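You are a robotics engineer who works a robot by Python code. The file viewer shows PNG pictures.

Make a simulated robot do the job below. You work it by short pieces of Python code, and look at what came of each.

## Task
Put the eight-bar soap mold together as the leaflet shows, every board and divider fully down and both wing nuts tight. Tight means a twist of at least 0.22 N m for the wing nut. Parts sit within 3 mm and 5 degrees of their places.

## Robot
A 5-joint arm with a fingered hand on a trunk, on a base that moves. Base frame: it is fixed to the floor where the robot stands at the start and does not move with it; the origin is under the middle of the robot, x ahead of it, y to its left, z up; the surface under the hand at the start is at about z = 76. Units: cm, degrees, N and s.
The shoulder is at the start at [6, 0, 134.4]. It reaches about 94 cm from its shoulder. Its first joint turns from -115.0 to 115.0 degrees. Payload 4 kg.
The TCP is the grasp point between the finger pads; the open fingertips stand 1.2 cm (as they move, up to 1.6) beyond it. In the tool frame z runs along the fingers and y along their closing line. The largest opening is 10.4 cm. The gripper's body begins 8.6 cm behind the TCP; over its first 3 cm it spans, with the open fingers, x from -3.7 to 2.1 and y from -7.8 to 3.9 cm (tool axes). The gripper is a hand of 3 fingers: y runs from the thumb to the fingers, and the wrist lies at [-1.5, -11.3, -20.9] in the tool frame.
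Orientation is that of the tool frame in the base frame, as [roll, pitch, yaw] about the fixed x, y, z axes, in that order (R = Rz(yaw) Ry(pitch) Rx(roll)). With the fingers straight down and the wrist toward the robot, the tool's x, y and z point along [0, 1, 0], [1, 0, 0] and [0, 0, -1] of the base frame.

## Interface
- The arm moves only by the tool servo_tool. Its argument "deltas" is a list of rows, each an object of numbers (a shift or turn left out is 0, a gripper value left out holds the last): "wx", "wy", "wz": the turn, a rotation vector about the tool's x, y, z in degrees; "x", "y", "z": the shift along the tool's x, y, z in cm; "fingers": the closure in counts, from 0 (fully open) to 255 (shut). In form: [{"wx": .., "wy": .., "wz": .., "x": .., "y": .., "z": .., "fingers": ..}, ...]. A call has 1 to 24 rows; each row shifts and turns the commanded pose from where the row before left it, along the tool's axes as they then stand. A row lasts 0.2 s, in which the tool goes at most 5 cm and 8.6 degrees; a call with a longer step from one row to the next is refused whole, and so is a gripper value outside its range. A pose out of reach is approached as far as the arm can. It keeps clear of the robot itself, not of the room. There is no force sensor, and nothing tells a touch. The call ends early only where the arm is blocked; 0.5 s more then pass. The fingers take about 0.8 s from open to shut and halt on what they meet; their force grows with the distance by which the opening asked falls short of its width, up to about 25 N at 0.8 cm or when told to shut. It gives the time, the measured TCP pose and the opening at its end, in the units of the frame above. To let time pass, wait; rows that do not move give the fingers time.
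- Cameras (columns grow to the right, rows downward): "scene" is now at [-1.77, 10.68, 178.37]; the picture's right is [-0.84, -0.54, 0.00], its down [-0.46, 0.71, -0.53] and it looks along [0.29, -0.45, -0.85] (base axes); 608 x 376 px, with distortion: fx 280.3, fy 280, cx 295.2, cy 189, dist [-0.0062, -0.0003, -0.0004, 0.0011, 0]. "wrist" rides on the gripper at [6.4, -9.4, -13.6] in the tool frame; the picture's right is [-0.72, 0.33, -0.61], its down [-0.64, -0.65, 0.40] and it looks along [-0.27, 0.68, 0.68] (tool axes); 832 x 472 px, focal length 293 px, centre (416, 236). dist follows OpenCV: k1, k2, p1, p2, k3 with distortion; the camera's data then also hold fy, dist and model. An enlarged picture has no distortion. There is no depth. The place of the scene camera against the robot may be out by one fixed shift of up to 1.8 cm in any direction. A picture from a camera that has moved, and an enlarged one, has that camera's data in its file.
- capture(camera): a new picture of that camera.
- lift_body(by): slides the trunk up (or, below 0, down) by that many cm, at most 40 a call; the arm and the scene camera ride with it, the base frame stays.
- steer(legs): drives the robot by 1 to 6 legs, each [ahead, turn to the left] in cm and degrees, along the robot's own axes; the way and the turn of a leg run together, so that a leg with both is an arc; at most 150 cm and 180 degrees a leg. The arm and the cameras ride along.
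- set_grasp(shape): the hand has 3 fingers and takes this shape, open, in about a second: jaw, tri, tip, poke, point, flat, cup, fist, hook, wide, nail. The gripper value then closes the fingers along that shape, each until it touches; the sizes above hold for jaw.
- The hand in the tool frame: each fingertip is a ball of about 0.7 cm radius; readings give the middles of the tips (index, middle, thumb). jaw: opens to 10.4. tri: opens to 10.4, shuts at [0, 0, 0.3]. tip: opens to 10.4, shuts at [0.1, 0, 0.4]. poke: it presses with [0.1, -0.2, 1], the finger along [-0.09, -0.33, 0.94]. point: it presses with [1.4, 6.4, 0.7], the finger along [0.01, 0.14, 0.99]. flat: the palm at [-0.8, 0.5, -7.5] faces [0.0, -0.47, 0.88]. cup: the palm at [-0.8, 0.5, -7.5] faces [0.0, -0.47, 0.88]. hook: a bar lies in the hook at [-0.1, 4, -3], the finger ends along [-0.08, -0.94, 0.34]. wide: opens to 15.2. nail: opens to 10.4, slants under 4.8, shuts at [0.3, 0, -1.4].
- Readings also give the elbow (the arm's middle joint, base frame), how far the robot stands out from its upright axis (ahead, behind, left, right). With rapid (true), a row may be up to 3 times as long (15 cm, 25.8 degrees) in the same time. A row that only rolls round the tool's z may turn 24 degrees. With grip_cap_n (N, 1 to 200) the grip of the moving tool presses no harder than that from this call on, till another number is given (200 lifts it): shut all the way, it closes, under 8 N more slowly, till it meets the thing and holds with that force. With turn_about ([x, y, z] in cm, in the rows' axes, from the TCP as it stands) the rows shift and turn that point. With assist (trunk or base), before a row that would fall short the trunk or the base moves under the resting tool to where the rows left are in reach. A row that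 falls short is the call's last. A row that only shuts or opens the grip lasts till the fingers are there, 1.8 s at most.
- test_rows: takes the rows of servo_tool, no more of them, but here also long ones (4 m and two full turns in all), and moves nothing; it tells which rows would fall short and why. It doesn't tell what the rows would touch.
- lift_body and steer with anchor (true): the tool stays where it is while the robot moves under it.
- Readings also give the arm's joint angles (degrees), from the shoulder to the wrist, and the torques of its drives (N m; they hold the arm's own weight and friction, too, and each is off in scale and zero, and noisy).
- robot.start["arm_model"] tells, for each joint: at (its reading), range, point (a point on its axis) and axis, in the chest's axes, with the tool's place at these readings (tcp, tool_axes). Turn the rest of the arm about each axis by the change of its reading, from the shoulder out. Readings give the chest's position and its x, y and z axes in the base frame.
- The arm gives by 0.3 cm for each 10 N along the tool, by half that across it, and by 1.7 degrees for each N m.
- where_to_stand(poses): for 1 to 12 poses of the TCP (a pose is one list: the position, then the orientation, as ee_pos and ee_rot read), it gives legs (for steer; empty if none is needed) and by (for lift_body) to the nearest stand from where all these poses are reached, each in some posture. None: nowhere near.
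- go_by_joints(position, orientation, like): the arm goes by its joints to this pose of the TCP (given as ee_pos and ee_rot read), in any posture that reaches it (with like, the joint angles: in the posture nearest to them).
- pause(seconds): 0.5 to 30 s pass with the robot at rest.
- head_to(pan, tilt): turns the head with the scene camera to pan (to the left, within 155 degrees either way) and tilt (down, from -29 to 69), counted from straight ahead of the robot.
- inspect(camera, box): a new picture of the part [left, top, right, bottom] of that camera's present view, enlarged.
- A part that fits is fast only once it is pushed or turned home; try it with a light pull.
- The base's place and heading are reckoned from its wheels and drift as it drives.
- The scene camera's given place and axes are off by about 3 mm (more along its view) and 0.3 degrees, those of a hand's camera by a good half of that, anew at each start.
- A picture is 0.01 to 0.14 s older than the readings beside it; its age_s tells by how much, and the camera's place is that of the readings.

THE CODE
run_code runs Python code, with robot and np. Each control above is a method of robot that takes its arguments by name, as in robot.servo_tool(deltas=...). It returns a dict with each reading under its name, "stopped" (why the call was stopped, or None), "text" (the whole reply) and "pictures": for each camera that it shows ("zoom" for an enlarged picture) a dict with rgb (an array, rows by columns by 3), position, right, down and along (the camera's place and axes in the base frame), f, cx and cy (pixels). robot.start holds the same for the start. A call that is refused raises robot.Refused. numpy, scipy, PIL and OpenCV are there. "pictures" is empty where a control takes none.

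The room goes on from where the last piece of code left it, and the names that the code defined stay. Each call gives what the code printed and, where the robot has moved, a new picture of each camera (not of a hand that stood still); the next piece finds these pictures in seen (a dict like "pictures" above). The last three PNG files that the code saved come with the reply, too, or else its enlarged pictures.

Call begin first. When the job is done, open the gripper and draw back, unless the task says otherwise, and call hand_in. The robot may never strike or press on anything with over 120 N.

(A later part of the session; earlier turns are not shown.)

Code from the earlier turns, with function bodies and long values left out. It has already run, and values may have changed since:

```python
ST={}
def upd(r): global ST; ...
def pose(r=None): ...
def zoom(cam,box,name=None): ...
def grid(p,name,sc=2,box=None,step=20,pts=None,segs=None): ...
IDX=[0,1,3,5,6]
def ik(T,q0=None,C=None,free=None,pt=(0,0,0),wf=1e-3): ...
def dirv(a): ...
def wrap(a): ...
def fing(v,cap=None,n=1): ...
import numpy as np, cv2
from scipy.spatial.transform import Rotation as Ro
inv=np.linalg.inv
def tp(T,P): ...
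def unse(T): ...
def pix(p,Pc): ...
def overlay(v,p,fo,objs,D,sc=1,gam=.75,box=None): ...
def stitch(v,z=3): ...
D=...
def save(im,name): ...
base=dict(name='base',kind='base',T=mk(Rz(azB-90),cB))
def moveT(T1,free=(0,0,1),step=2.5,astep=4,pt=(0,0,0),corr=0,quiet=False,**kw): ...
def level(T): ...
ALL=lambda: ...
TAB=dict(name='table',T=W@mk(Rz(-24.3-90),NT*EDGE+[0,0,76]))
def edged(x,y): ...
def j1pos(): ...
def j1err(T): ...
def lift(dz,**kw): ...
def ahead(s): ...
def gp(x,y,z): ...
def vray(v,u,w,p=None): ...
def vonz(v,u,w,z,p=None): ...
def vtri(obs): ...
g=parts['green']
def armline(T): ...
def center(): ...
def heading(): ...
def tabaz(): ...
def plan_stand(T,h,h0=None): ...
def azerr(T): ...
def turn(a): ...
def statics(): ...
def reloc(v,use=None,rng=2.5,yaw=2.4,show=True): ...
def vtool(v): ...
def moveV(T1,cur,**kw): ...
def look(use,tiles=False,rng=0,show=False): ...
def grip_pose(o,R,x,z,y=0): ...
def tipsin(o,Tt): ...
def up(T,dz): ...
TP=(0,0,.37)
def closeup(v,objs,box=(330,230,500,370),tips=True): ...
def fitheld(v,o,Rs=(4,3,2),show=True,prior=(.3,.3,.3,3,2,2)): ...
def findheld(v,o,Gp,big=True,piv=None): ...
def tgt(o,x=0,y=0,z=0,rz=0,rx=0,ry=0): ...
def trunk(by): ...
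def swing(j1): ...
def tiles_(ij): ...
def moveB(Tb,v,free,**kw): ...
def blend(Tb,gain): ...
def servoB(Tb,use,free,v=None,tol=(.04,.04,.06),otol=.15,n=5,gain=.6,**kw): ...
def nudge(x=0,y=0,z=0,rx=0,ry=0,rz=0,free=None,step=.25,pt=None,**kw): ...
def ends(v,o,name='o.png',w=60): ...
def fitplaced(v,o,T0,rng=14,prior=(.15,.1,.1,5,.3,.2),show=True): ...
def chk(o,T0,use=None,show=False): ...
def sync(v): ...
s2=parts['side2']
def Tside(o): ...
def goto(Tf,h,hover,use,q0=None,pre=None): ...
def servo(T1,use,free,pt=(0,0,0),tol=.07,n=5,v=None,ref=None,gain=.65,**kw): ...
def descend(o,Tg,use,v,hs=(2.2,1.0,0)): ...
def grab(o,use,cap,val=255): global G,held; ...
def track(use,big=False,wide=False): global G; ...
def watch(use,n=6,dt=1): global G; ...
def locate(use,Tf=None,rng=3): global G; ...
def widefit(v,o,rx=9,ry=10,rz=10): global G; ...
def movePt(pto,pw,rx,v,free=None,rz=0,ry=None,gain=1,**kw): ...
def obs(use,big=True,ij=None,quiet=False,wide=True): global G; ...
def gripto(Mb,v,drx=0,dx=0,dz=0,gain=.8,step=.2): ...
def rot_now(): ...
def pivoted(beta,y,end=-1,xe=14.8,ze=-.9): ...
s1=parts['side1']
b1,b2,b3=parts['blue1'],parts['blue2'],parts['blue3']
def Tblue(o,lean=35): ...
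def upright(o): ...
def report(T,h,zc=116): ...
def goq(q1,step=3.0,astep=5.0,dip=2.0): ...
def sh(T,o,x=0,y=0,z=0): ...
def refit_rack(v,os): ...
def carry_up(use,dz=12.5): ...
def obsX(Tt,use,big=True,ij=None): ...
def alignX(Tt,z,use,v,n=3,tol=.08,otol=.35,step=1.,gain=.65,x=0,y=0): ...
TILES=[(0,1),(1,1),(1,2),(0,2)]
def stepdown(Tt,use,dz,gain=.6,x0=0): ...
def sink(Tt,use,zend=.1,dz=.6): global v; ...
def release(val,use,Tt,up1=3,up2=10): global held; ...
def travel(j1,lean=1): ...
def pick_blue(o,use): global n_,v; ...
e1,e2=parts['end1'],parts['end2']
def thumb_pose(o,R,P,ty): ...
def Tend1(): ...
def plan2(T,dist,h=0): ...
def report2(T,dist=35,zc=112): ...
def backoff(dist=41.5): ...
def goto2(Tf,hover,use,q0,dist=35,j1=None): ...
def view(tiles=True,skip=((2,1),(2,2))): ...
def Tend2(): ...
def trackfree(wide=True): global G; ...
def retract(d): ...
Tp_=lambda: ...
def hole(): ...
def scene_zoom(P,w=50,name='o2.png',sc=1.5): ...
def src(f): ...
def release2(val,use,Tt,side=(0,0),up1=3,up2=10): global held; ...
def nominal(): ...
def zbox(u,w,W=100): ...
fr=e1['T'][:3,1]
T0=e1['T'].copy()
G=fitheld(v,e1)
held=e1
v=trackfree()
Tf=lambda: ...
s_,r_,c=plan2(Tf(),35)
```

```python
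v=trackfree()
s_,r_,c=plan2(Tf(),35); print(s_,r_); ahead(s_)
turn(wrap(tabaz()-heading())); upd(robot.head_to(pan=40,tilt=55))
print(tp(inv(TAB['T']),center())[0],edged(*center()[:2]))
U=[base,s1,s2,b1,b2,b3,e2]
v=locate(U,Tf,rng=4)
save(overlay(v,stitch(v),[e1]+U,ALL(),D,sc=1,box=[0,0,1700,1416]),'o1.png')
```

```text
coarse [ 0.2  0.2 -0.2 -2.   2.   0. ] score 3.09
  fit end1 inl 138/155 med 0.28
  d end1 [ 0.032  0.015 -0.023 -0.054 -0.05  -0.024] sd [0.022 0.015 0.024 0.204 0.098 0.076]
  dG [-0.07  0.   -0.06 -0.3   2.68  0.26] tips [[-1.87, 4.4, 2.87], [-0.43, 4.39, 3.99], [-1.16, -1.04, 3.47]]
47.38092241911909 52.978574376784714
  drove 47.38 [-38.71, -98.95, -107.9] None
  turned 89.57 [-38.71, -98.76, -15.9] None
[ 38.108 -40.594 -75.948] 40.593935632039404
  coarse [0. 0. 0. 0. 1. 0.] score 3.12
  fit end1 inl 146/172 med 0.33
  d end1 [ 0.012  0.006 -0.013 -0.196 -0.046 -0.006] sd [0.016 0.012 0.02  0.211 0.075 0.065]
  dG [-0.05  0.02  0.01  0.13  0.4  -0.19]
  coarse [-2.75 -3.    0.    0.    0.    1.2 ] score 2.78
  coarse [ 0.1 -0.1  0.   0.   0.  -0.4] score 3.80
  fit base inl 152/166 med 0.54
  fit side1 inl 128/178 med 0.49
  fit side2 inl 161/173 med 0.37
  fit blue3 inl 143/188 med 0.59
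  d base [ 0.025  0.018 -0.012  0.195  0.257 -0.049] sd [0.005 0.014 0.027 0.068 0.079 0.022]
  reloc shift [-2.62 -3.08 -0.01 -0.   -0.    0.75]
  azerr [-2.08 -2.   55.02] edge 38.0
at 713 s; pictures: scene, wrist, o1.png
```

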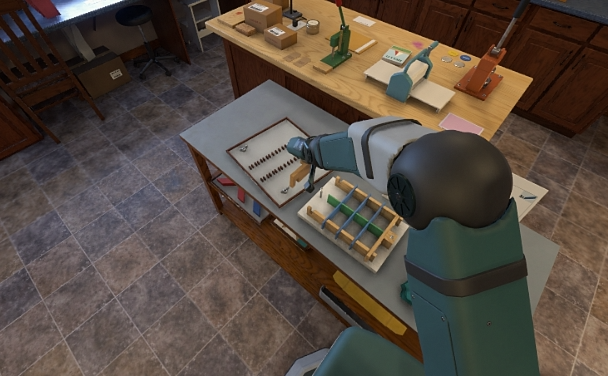

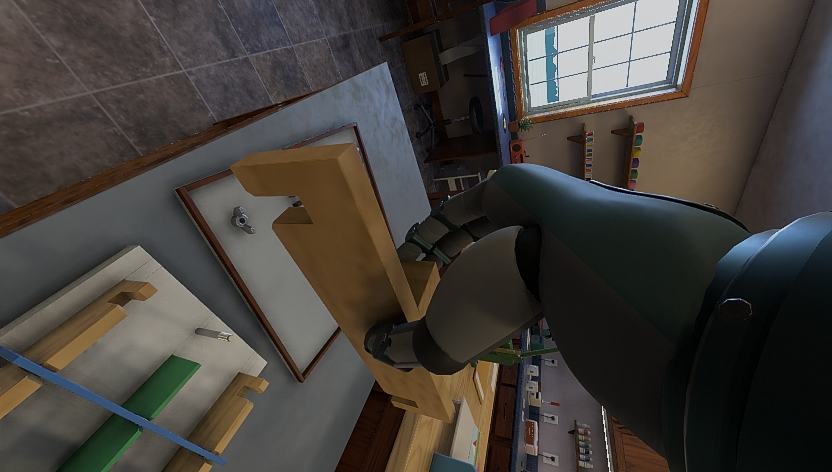

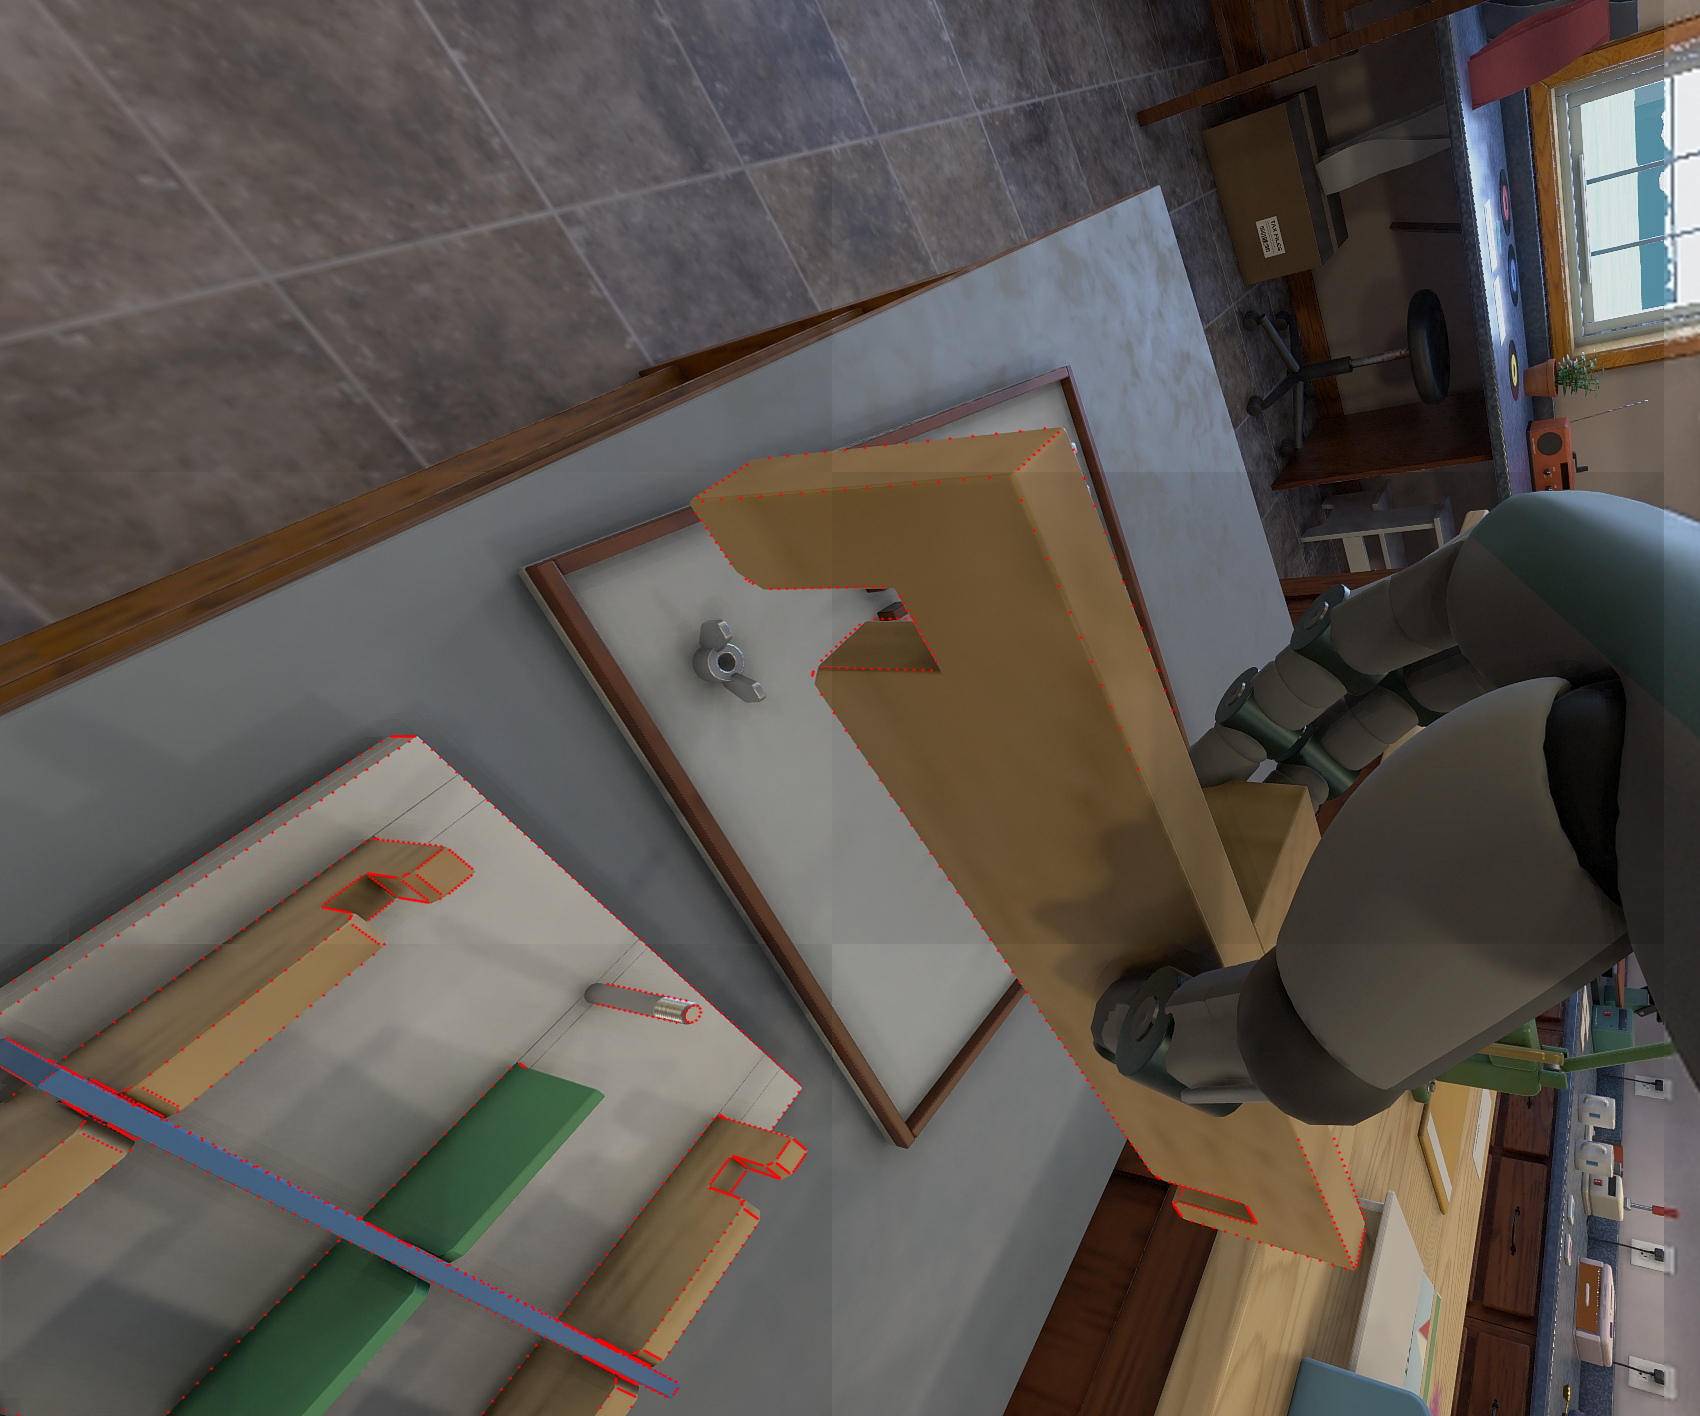

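```python
def fixahead(T):
    w,d,n=armline(T); return ((w-j1pos())@n)/(dirv(heading())@n)
s_=fixahead(Tf()); print(s_, edged(*center()[:2])-s_)
assert edged(*center()[:2])-s_>33.5
ahead(s_); trunk(114-ST['chest position'][2])
v=locate(U,Tf,rng=.75); Tt=tgt(held,x=-12.8,rz=90)
for h in (0,7,13):
    qq,e,eo=ik(up(Tf(),h),free=Tt[:3,1]); print(h,qq[IDX].round(1),round(e,3),eo.round(1))
print(tipsin(e1,vtool(v)).round(2), unse(inv(Tt)@held['T']).round(2))
```

```text
2.545689083959124 35.45380346456338
  drove 2.55 [-35.91, -99.34, -15.6] None
  coarse [0. 0. 0. 0. 0. 0.] score 3.58
  fit end1 inl 147/172 med 0.29
  d end1 [ 0.008  0.013 -0.022 -0.038  0.002 -0.023] sd [0.014 0.011 0.018 0.19  0.07  0.059]
  dG [-0.01  0.   -0.01  0.23  0.05 -0.01]
  coarse [0. 0. 0. 0. 0. 0.] score 3.41
  coarse [ 0.  -0.1  0.2  0.   0.   0. ] score 3.99
  fit base inl 124/144 med 0.46
  fit side1 inl 132/174 med 0.43
  fit side2 inl 89/99 med 0.34
  fit blue3 inl 89/123 med 0.89
  d base [-0.055  0.083 -0.177  0.114  0.41   0.064] sd [0.005 0.01  0.018 0.044 0.064 0.024]
  reloc shift [-0.05 -0.02  0.02 -0.    0.    0.06]
  azerr [ 0.35  0.32 53.52] edge 35.4
0 [-51.8  60.   87.2 -16.2 -49.5] 0.0 [0.1 0.3 0. ]
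7 [-51.8  51.   90.8 -10.7 -49.5] 0.0 [0.1 0.3 0. ]
13 [-51.8  44.   92.   -4.9 -49.5] 0.0 [0.1 0.3 0. ]
[[-1.85  4.39  2.83]
 [-0.42  4.39  3.96]
 [-1.15 -1.08  3.44]] [-5.41  1.75 12.83  0.2   4.19  1.12]
at 717 s; pictures: scene, wrist, 1692_zoom.png, 1693_zoom.png, 1694_zoom.png
```

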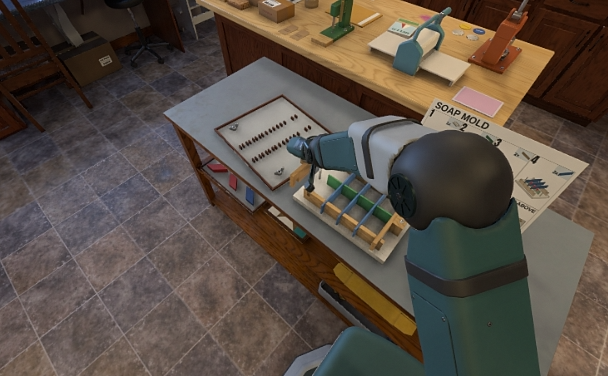

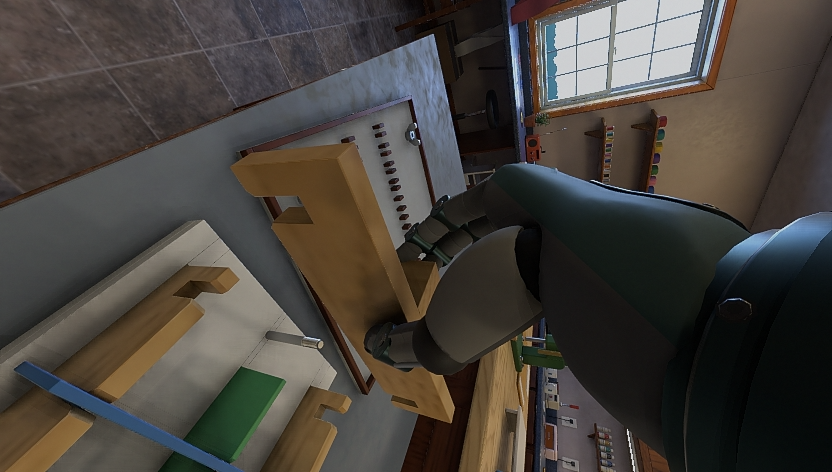

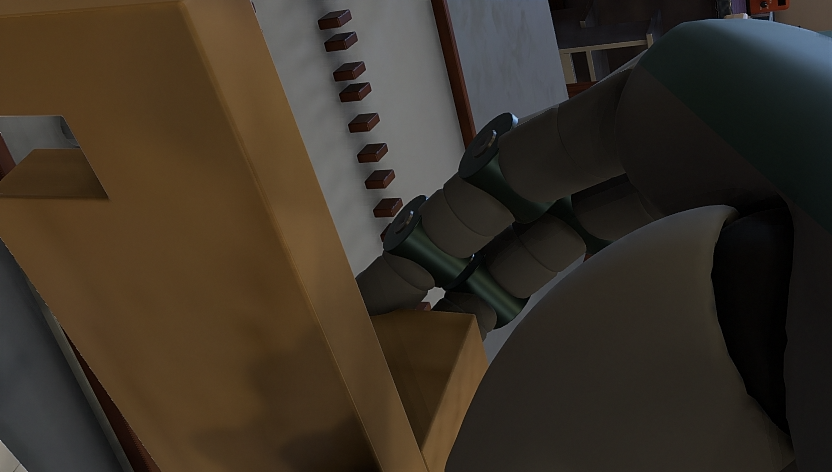

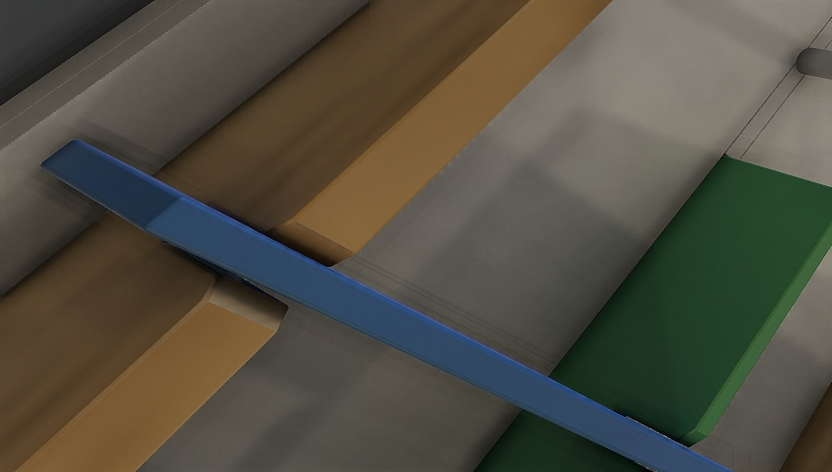

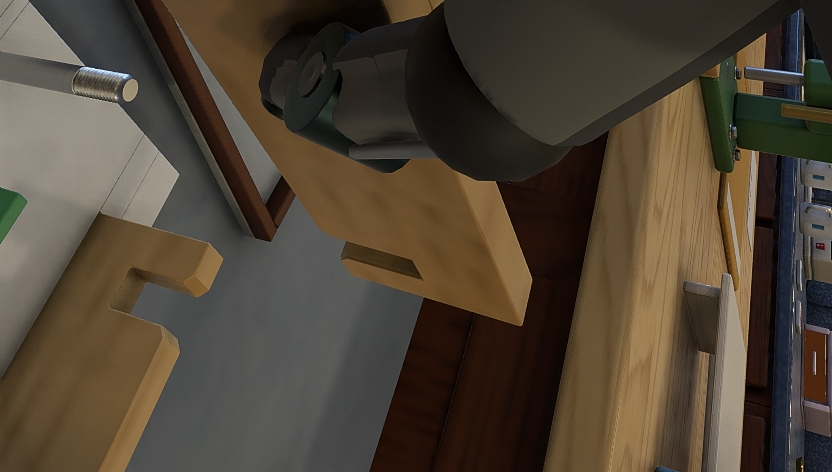

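```python
U=[base,s1,s2,b3]
moveB(up(Tt,9),v,Tt[:3,1],step=1.); v=obsX(Tt,U); print(hole())
uv=pix(v['full'],tp(inv(v['Tc'])@base['T'],[-15.43,0,5.5]))[0]; zS=zoom('wrist',zbox(*uv,80)); vS=v
save(grid(zS,None,1.5,step=50),'o2.png')
v=alignX(Tt,7.2,U,v,n=3,tol=.07); print(hole())
save(overlay(v,stitch(v),[held]+U,ALL(),D,sc=1,box=[300,300,1700,1416]),'o1.png')
```

```text
notches [[-9.18, -0.08, 8.99], [0.01, -0.09, 8.91], [9.21, -0.1, 8.84]] rot [ 0.2  0.5 -0. ] 155/156 tq [ -0.13 -19.37  -5.84  -0.91   0.04]
[[-15.33, 0.02, 8.92], [-15.31, 0.06, 13.92]]
  notches [[-9.09, 0.03, 7.32], [0.11, 0.02, 7.24], [9.31, 0.0, 7.16]] rot [ 0.1  0.5 -0.1] 151/156 tq [ -0.65 -19.45  -4.96  -1.07   0.02]
  notches [[-9.13, 0.04, 7.32], [0.07, 0.03, 7.25], [9.27, 0.02, 7.19]] rot [ 0.2  0.4 -0. ] 152/156 tq [ -0.99 -19.89  -4.86  -1.05   0.04]
  notches [[-9.29, -0.01, 7.32], [-0.09, -0.03, 7.18], [9.1, -0.04, 7.05]] rot [-0.2  0.9 -0.1] 152/156 tq [ -0.56 -20.46  -5.13  -1.     0.05]
[[-15.39, -0.09, 7.18], [-15.4, -0.02, 12.18]]
at 721 s; pictures: scene, wrist, o2.png, o1.png
```

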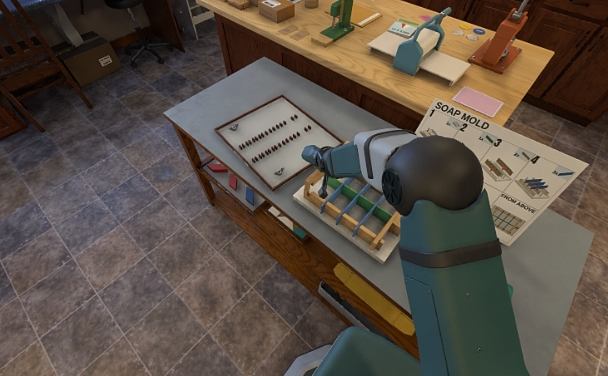

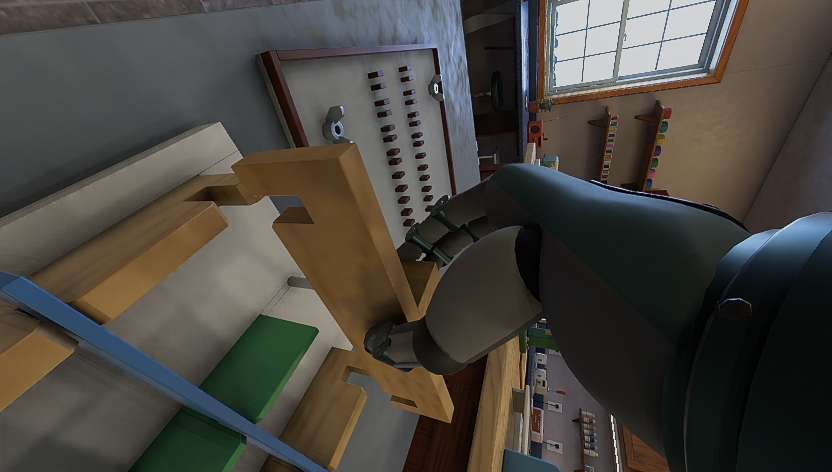

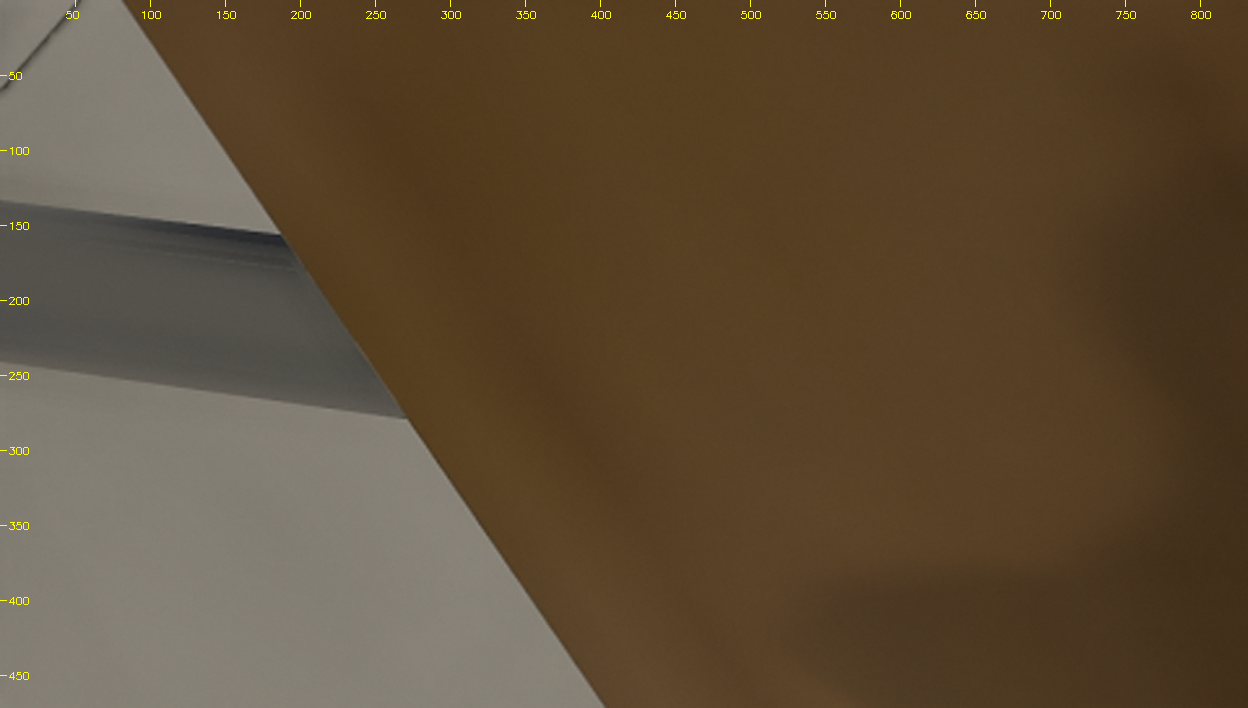

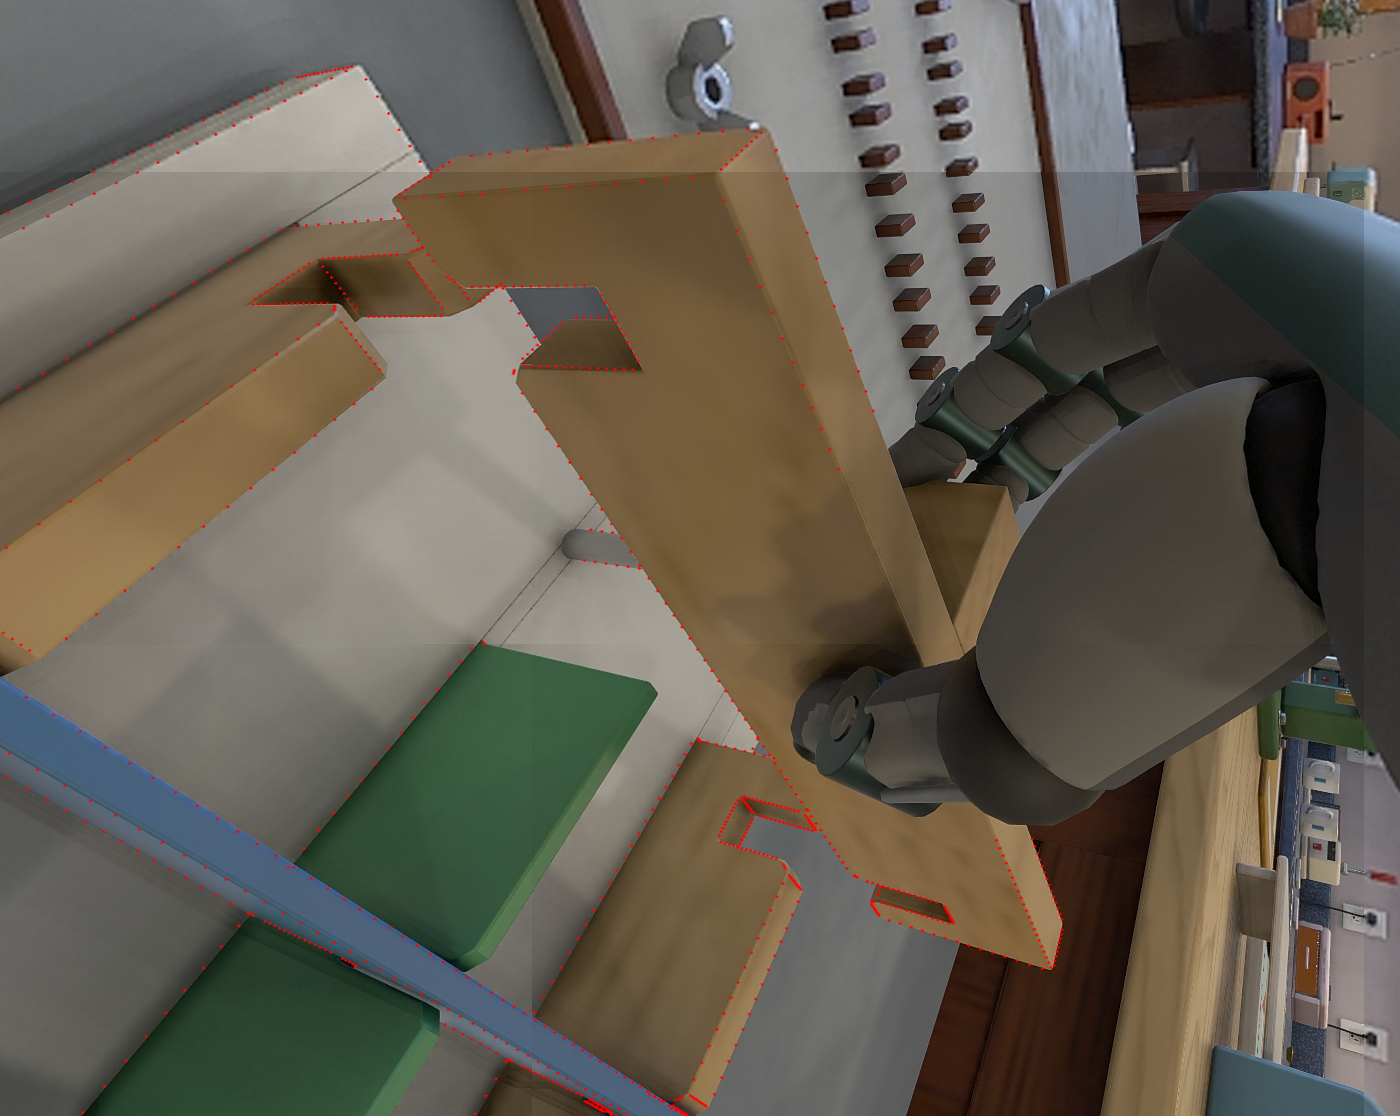

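```python
def lower(n,dz):
    global v
    for i in range(n):
        z0=(inv(Tt)@held['T'])[2,3]
        v=stepdown(Tt,U,dz); M=inv(Tt)@held['T']; z1=M[2,3]; e=Ro.from_matrix(M[:3,:3]).as_euler('xyz',degrees=True)
        if z0-z1<.3*dz or np.abs(e).max()>2.2: print('stall',e); break
v=stepdown(Tt,U,.45); print(hole())
lower(5,.35); print(hole())
save(overlay(v,stitch(v),[held]+U,ALL(),D,sc=1,box=[300,300,1700,1416]),'o1.png')
```

```text
notches [[-9.28, 0.05, 6.97], [-0.08, 0.05, 6.83], [9.12, 0.04, 6.69]] rot [-0.   0.9 -0. ] 152/156 tq [ -0.09 -19.53  -5.72  -0.94   0.02]
[[-15.46, -0.08, 6.83], [-15.47, -0.01, 11.83]]
  notches [[-9.24, -0.0, 6.57], [-0.04, -0.01, 6.44], [9.16, -0.02, 6.31]] rot [-0.1  0.8 -0.1] 152/156 tq [ -0.23 -19.97  -4.88  -1.09   0.03]
  notches [[-9.3, -0.08, 6.26], [-0.1, -0.09, 6.14], [9.1, -0.11, 6.03]] rot [-0.   0.7 -0.1] 152/156 tq [ -0.9  -19.72  -5.06  -1.1    0.02]
  notches [[-9.16, 0.03, 5.79], [0.04, 0.01, 5.67], [9.24, -0.01, 5.55]] rot [-0.3  0.8 -0.1] 154/156 tq [ -0.5  -20.3   -4.97  -1.04   0.04]
  notches [[-9.16, -0.02, 5.46], [0.04, -0.04, 5.33], [9.23, -0.06, 5.2]] rot [-0.2  0.8 -0.1] 152/156 tq [ -0.66 -19.56  -5.23  -0.97   0.06]
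  coarse [0. 0. 0. 0. 0. 0.] score 3.59
  coarse [0. 0. 0. 0. 0. 0.] score 4.04
  notches [[-9.17, 0.08, 5.16], [0.03, 0.06, 5.04], [9.23, 0.05, 4.92]] rot [-0.3  0.7 -0.1] 148/155 tq [ -0.81 -19.82  -5.13  -1.11   0.04]
[[-15.48, 0.03, 5.02], [-15.51, 0.1, 10.02]]
at 727 s; pictures: scene, wrist, o1.png
```

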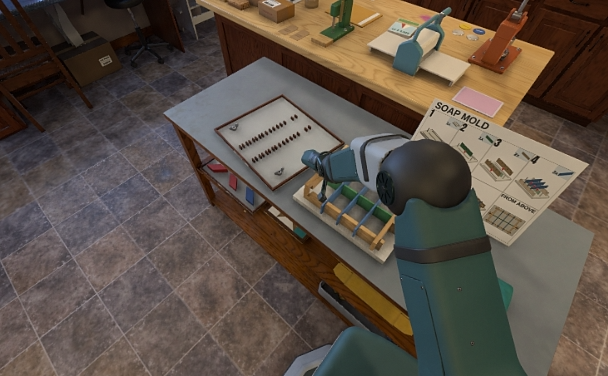

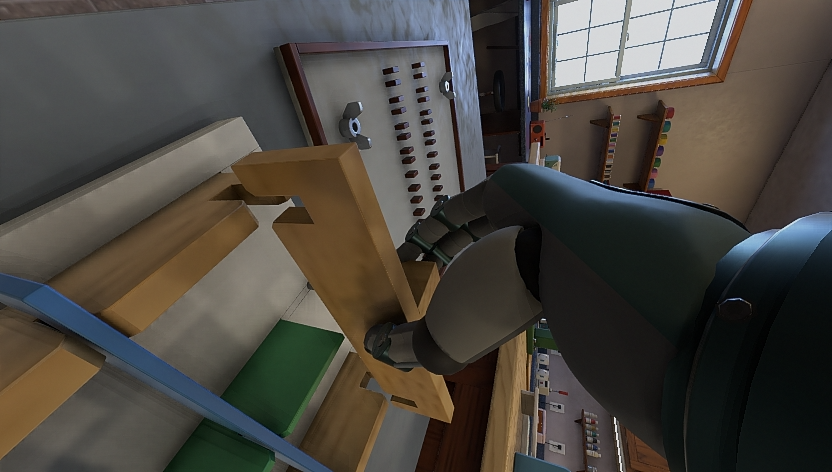

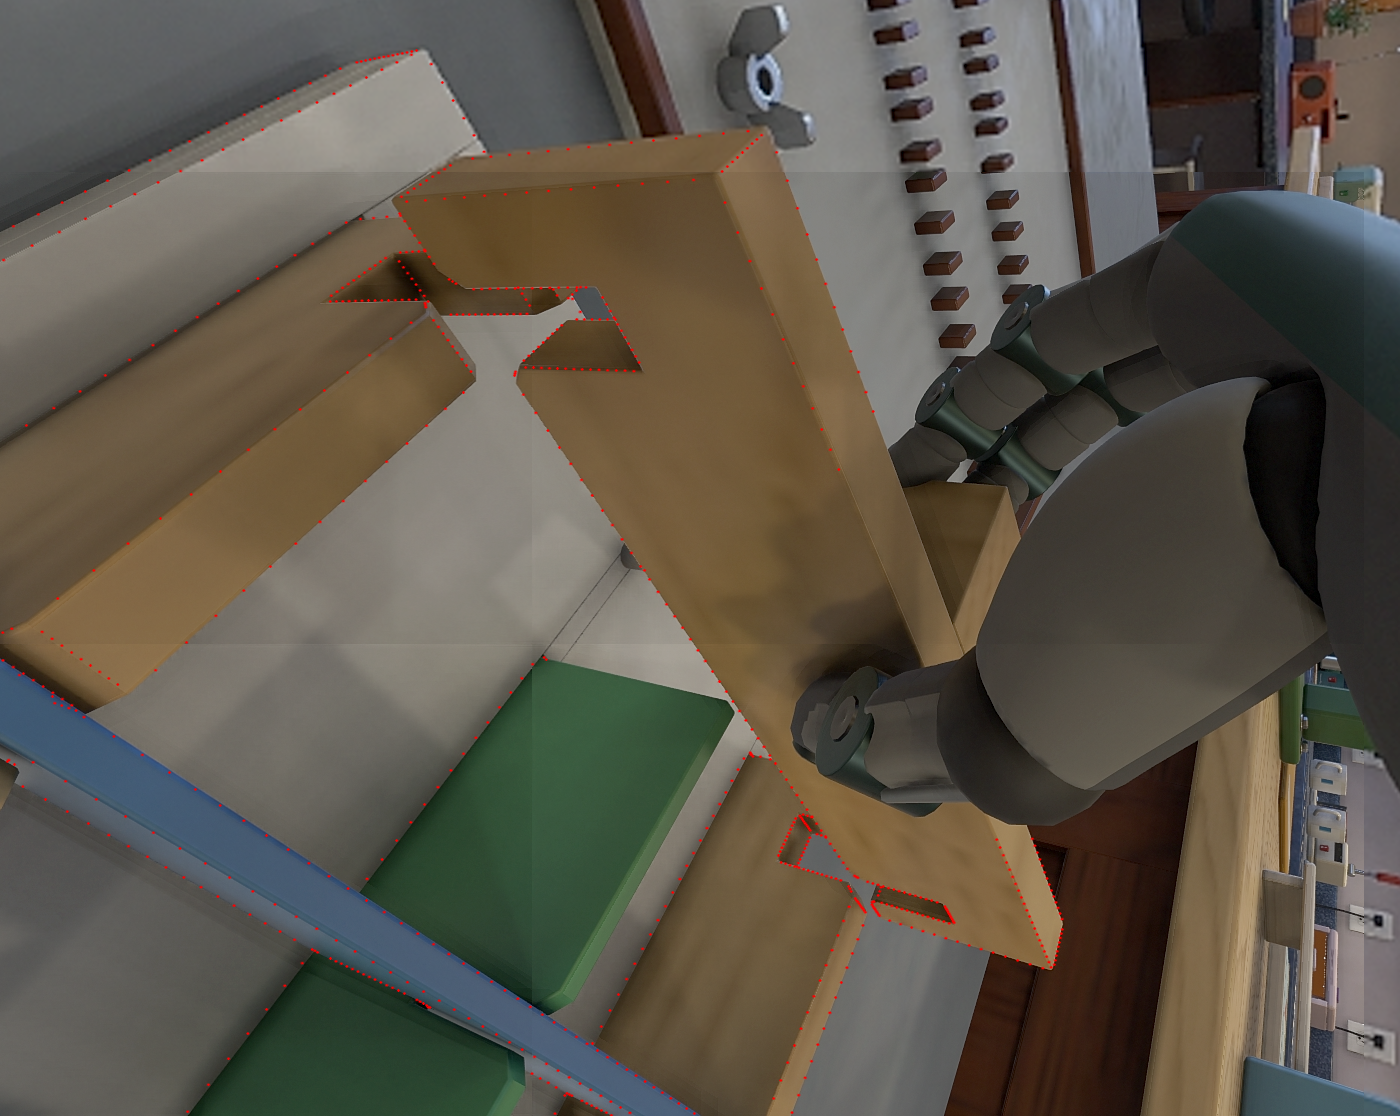

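```python
U=[base,s1,s2]
lower(7,.42); print(hole())
save(overlay(v,stitch(v),[held]+U,ALL(),D,sc=1,box=[300,300,1700,1416]),'o1.png')
```

```text
notches [[-9.37, -0.01, 4.78], [-0.17, -0.04, 4.68], [9.03, -0.07, 4.58]] rot [-0.2  0.6 -0.2] 135/146 tq [ -0.65 -20.21  -4.93  -1.1    0.11]
  notches [[-9.15, 0.03, 4.26], [0.05, 0.01, 4.12], [9.25, -0.01, 3.98]] rot [-0.4  0.9 -0.1] 124/137 tq [ -0.32 -20.08  -5.3   -1.11   0.06]
  notches [[-9.15, 0.13, 3.8], [0.05, 0.11, 3.66], [9.25, 0.1, 3.53]] rot [-0.3  0.9 -0.1] 119/132 tq [ -0.8  -20.44  -5.51  -1.12   0.07]
  coarse [0. 0. 0. 0. 0. 0.] score 3.30
  coarse [ 0.   0.1 -0.1  0.   0.   0. ] score 3.85
  notches [[-9.28, 0.05, 3.47], [-0.08, 0.04, 3.32], [9.11, 0.03, 3.16]] rot [-0.2  1.  -0.1] 125/126 tq [  0.07 -20.47  -4.75  -1.03   0.03]
  coarse [0. 0. 0. 0. 0. 0.] score 3.59
  coarse [0. 0. 0. 0. 0. 0.] score 4.07
  notches [[-9.21, 0.0, 3.11], [-0.01, -0.02, 2.97], [9.19, -0.04, 2.82]] rot [-0.3  0.9 -0.1] 116/118 tq [ -0.51 -20.29  -5.15  -1.06   0.03]
  notches [[-9.21, 0.03, 2.56], [-0.01, -0.03, 2.44], [9.19, -0.1, 2.33]] rot [-0.1  0.7 -0.4] 104/105 tq [ -0.56 -20.29  -4.99  -1.09   0.01]
  notches [[-9.22, 0.0, 2.18], [-0.02, -0.04, 2.05], [9.18, -0.07, 1.91]] rot [-0.8  0.8 -0.2] 91/91 tq [ -0.76 -20.07  -5.39  -1.     0.08]
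[[-15.38, -0.01, 2.01], [-15.45, 0.07, 7.01]]
at 733 s; pictures: scene, wrist, o1.png
```

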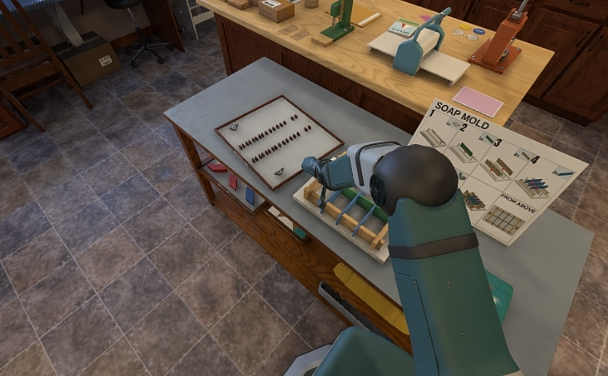

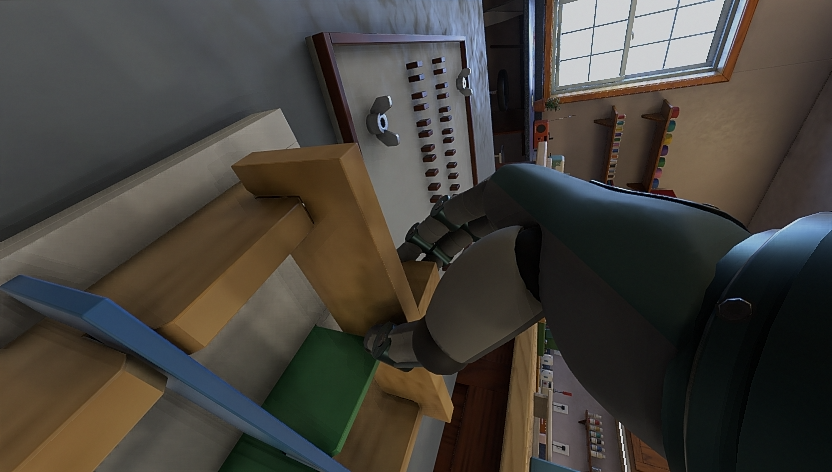

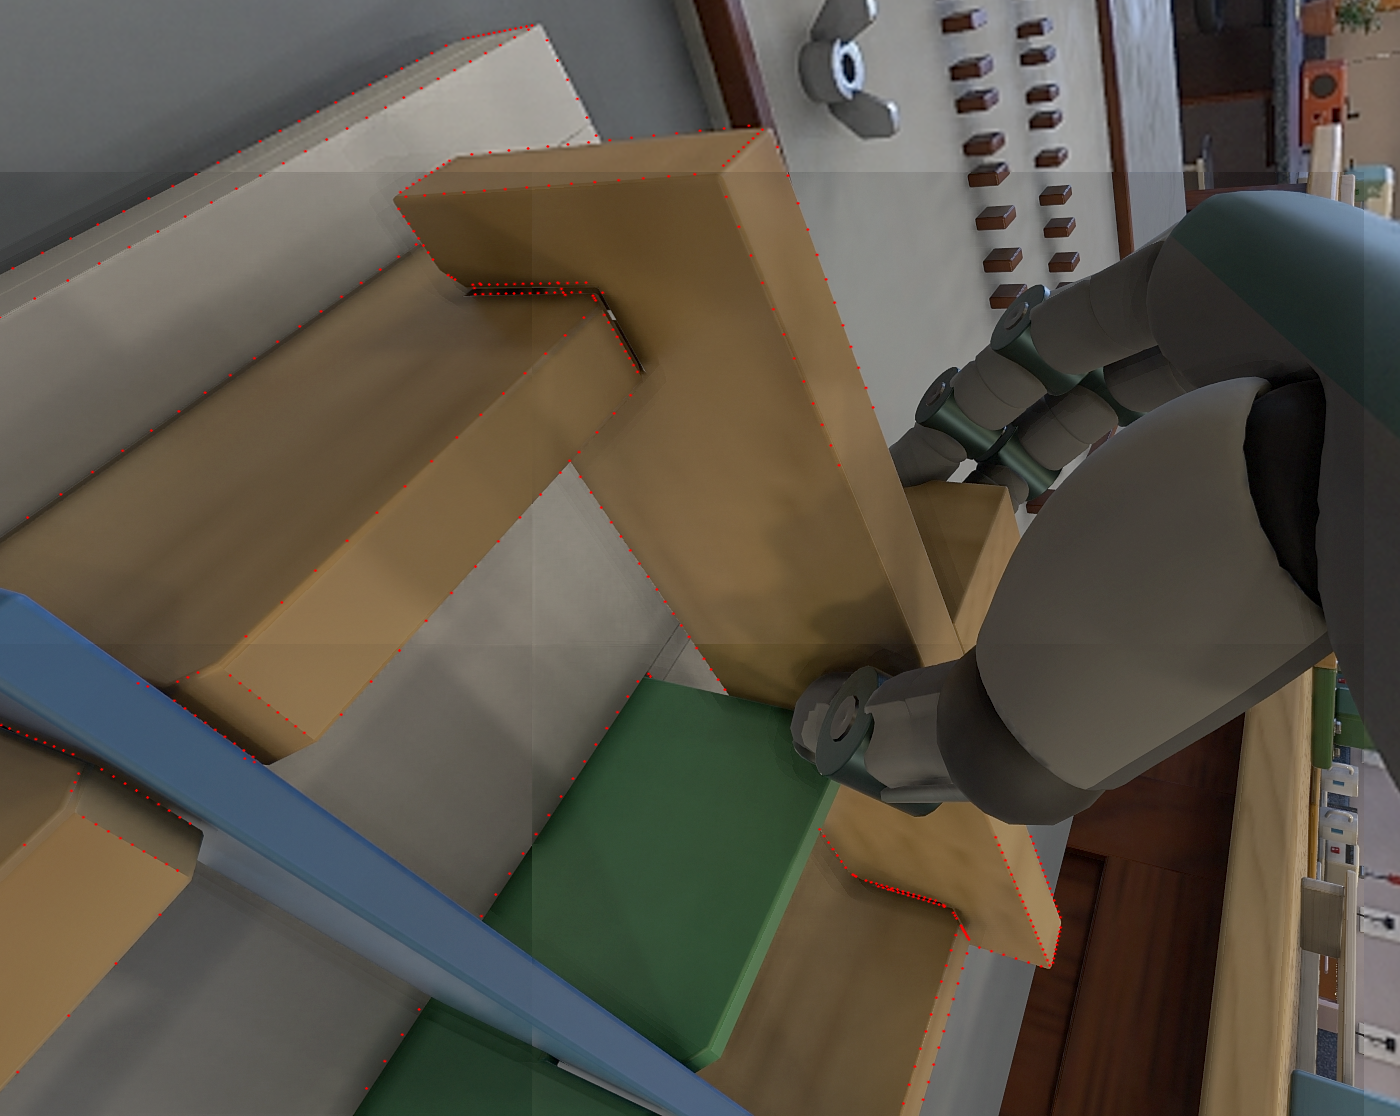

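```python
sink(Tt,U,zend=.1,dz=.4)
save(overlay(v,stitch(v),[held]+U,ALL(),D,sc=1,box=[300,300,1700,1416]),'o1.png')
```

```text
notches [[-9.22, -0.02, 1.88], [-0.02, -0.05, 1.66], [9.17, -0.08, 1.45]] rot [-0.9  1.3 -0.2] 87/87 tq [  0.56 -19.73  -4.52  -0.78  -0.09]
  notches [[-9.2, -0.03, 1.56], [-0.01, -0.03, 1.34], [9.19, -0.04, 1.11]] rot [-0.8  1.4 -0. ] 84/84 tq [  0.12 -20.06  -5.45  -1.11  -0.05]
  notches [[-9.34, -0.05, 1.25], [-0.15, -0.07, 0.99], [9.05, -0.1, 0.73]] rot [-0.6  1.6 -0.2] 78/79 tq [ -0.33 -19.38  -4.21  -0.8    0.04]
  notches [[-9.23, 0.04, 0.64], [-0.04, -0.0, 0.45], [9.16, -0.04, 0.25]] rot [-0.4  1.2 -0.2] 72/72 tq [ -0.44 -20.86  -4.84  -1.06   0.08]
  coarse [ 0.  0.  0.  0. -1.  0.] score 3.51
  coarse [ 0.   0.1 -0.1  0.   0.   0. ] score 3.94
  notches [[-9.18, -0.01, 0.14], [0.02, -0.02, 0.12], [9.22, -0.04, 0.11]] rot [ 0.2  0.1 -0.1] 72/73 tq [ -0.62 -20.07  -4.55  -0.97   0.12]
at 737 s; pictures: scene, wrist, o1.png
```

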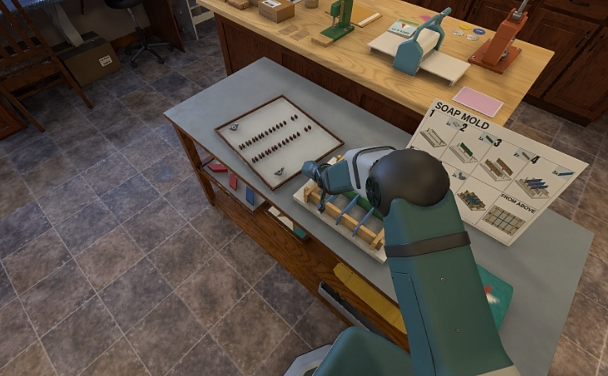

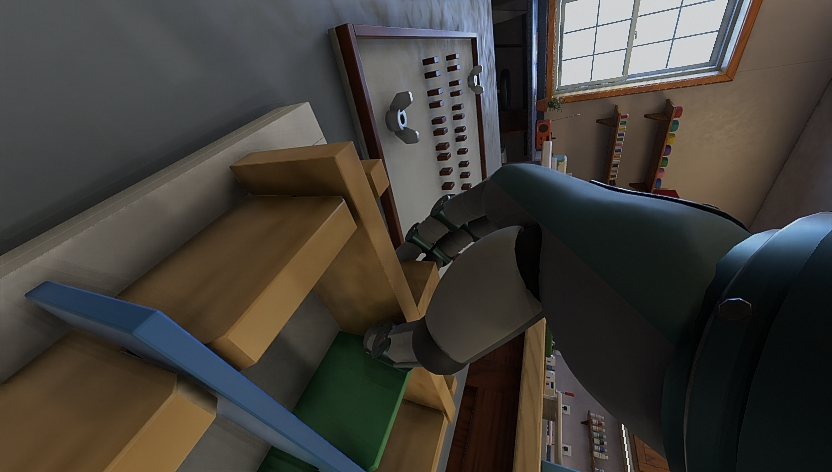

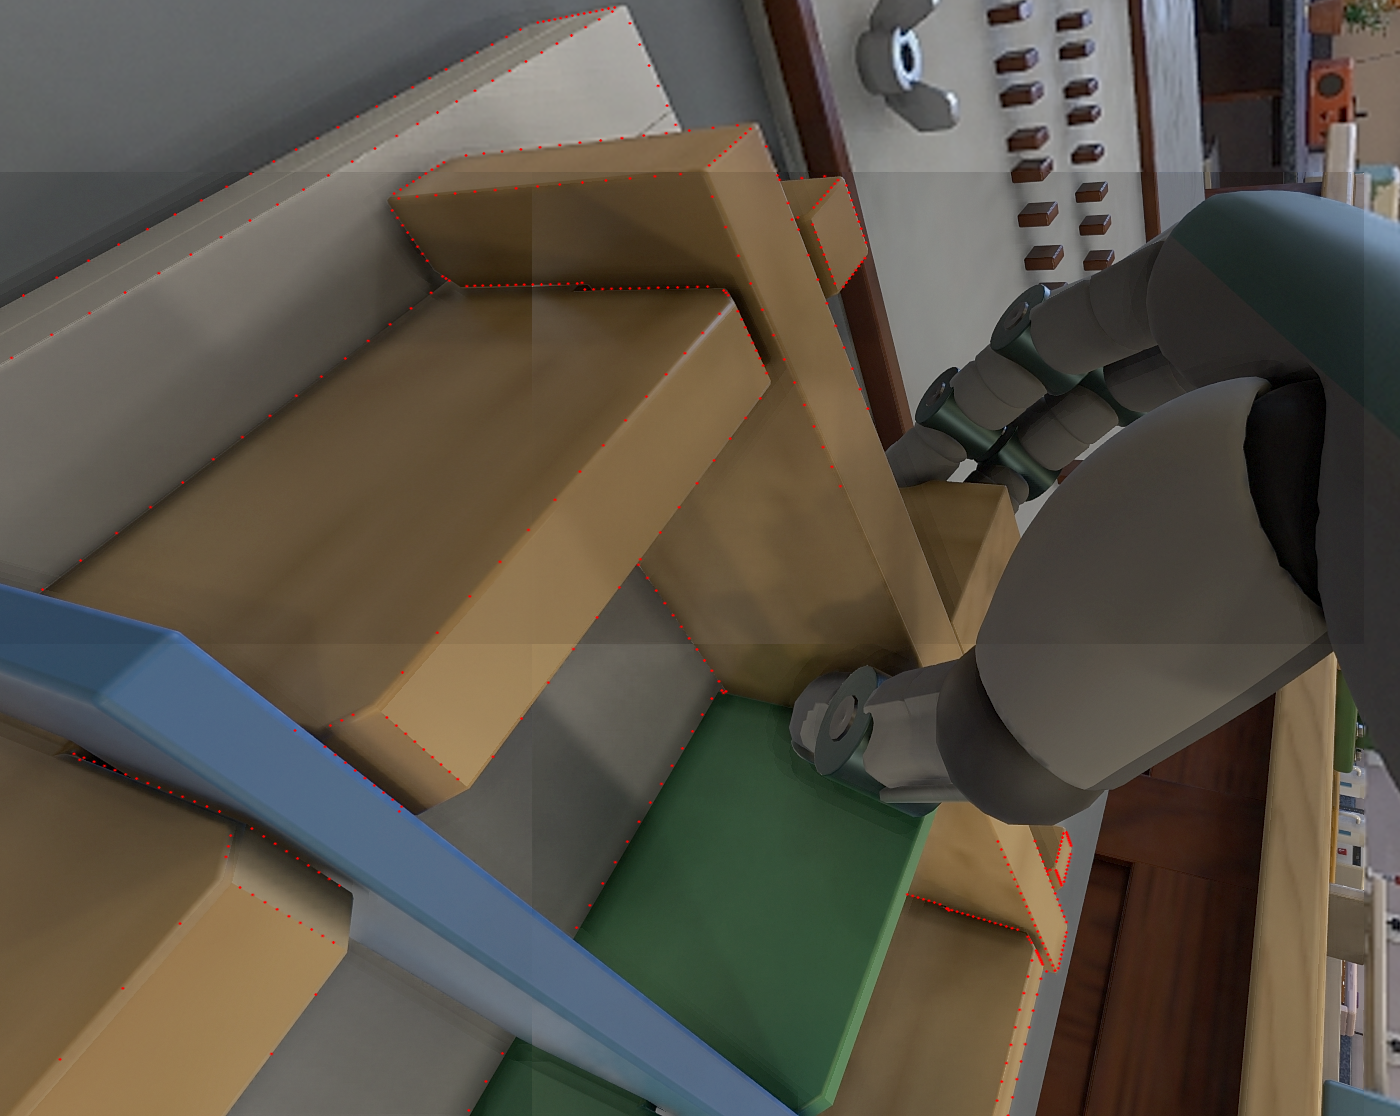

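```python
save(release2(120,U,Tt,side=(0,-.25)),'o2.png')
e1['T']=tgt(e1,x=-12.8,z=.1,rz=90)
v=view(skip=((2,1),(2,2),(2,0))); reloc(v,[base,s1,s2,b3,e1],rng=.5,yaw=.6)
save(overlay(v,stitch(v),[base,s1,s2,b3,e1,g],ALL(),D,sc=1,box=[0,300,1500,1416]),'o1.png')
```

```text
fit end1 inl 75/109 med 0.70
  d end1 [-0.    -0.068 -0.005 -0.418 -0.024 -0.183] sd [0.021 0.017 0.034 0.207 0.126 0.089]
  seated end1 [-0.   -0.07  0.09 -0.42 -0.02 -0.18]
  coarse [0. 0. 0. 0. 0. 0.] score 3.39
  coarse [0. 0. 0. 0. 0. 0.] score 3.82
  fit base inl 57/98 med 1.08
  fit side1 inl 84/95 med 0.26
  fit side2 inl 111/123 med 0.44
  fit blue3 inl 82/123 med 0.84
  fit end1 inl 81/210 med 1.49
  d base [ 0.    -0.004 -0.042 -0.004  0.344 -0.075] sd [0.005 0.007 0.018 0.048 0.066 0.021]
  reloc shift [ 0.   -0.   -0.04 -0.    0.   -0.08]
at 742 s; pictures: scene, wrist, o2.png, o1.png
```

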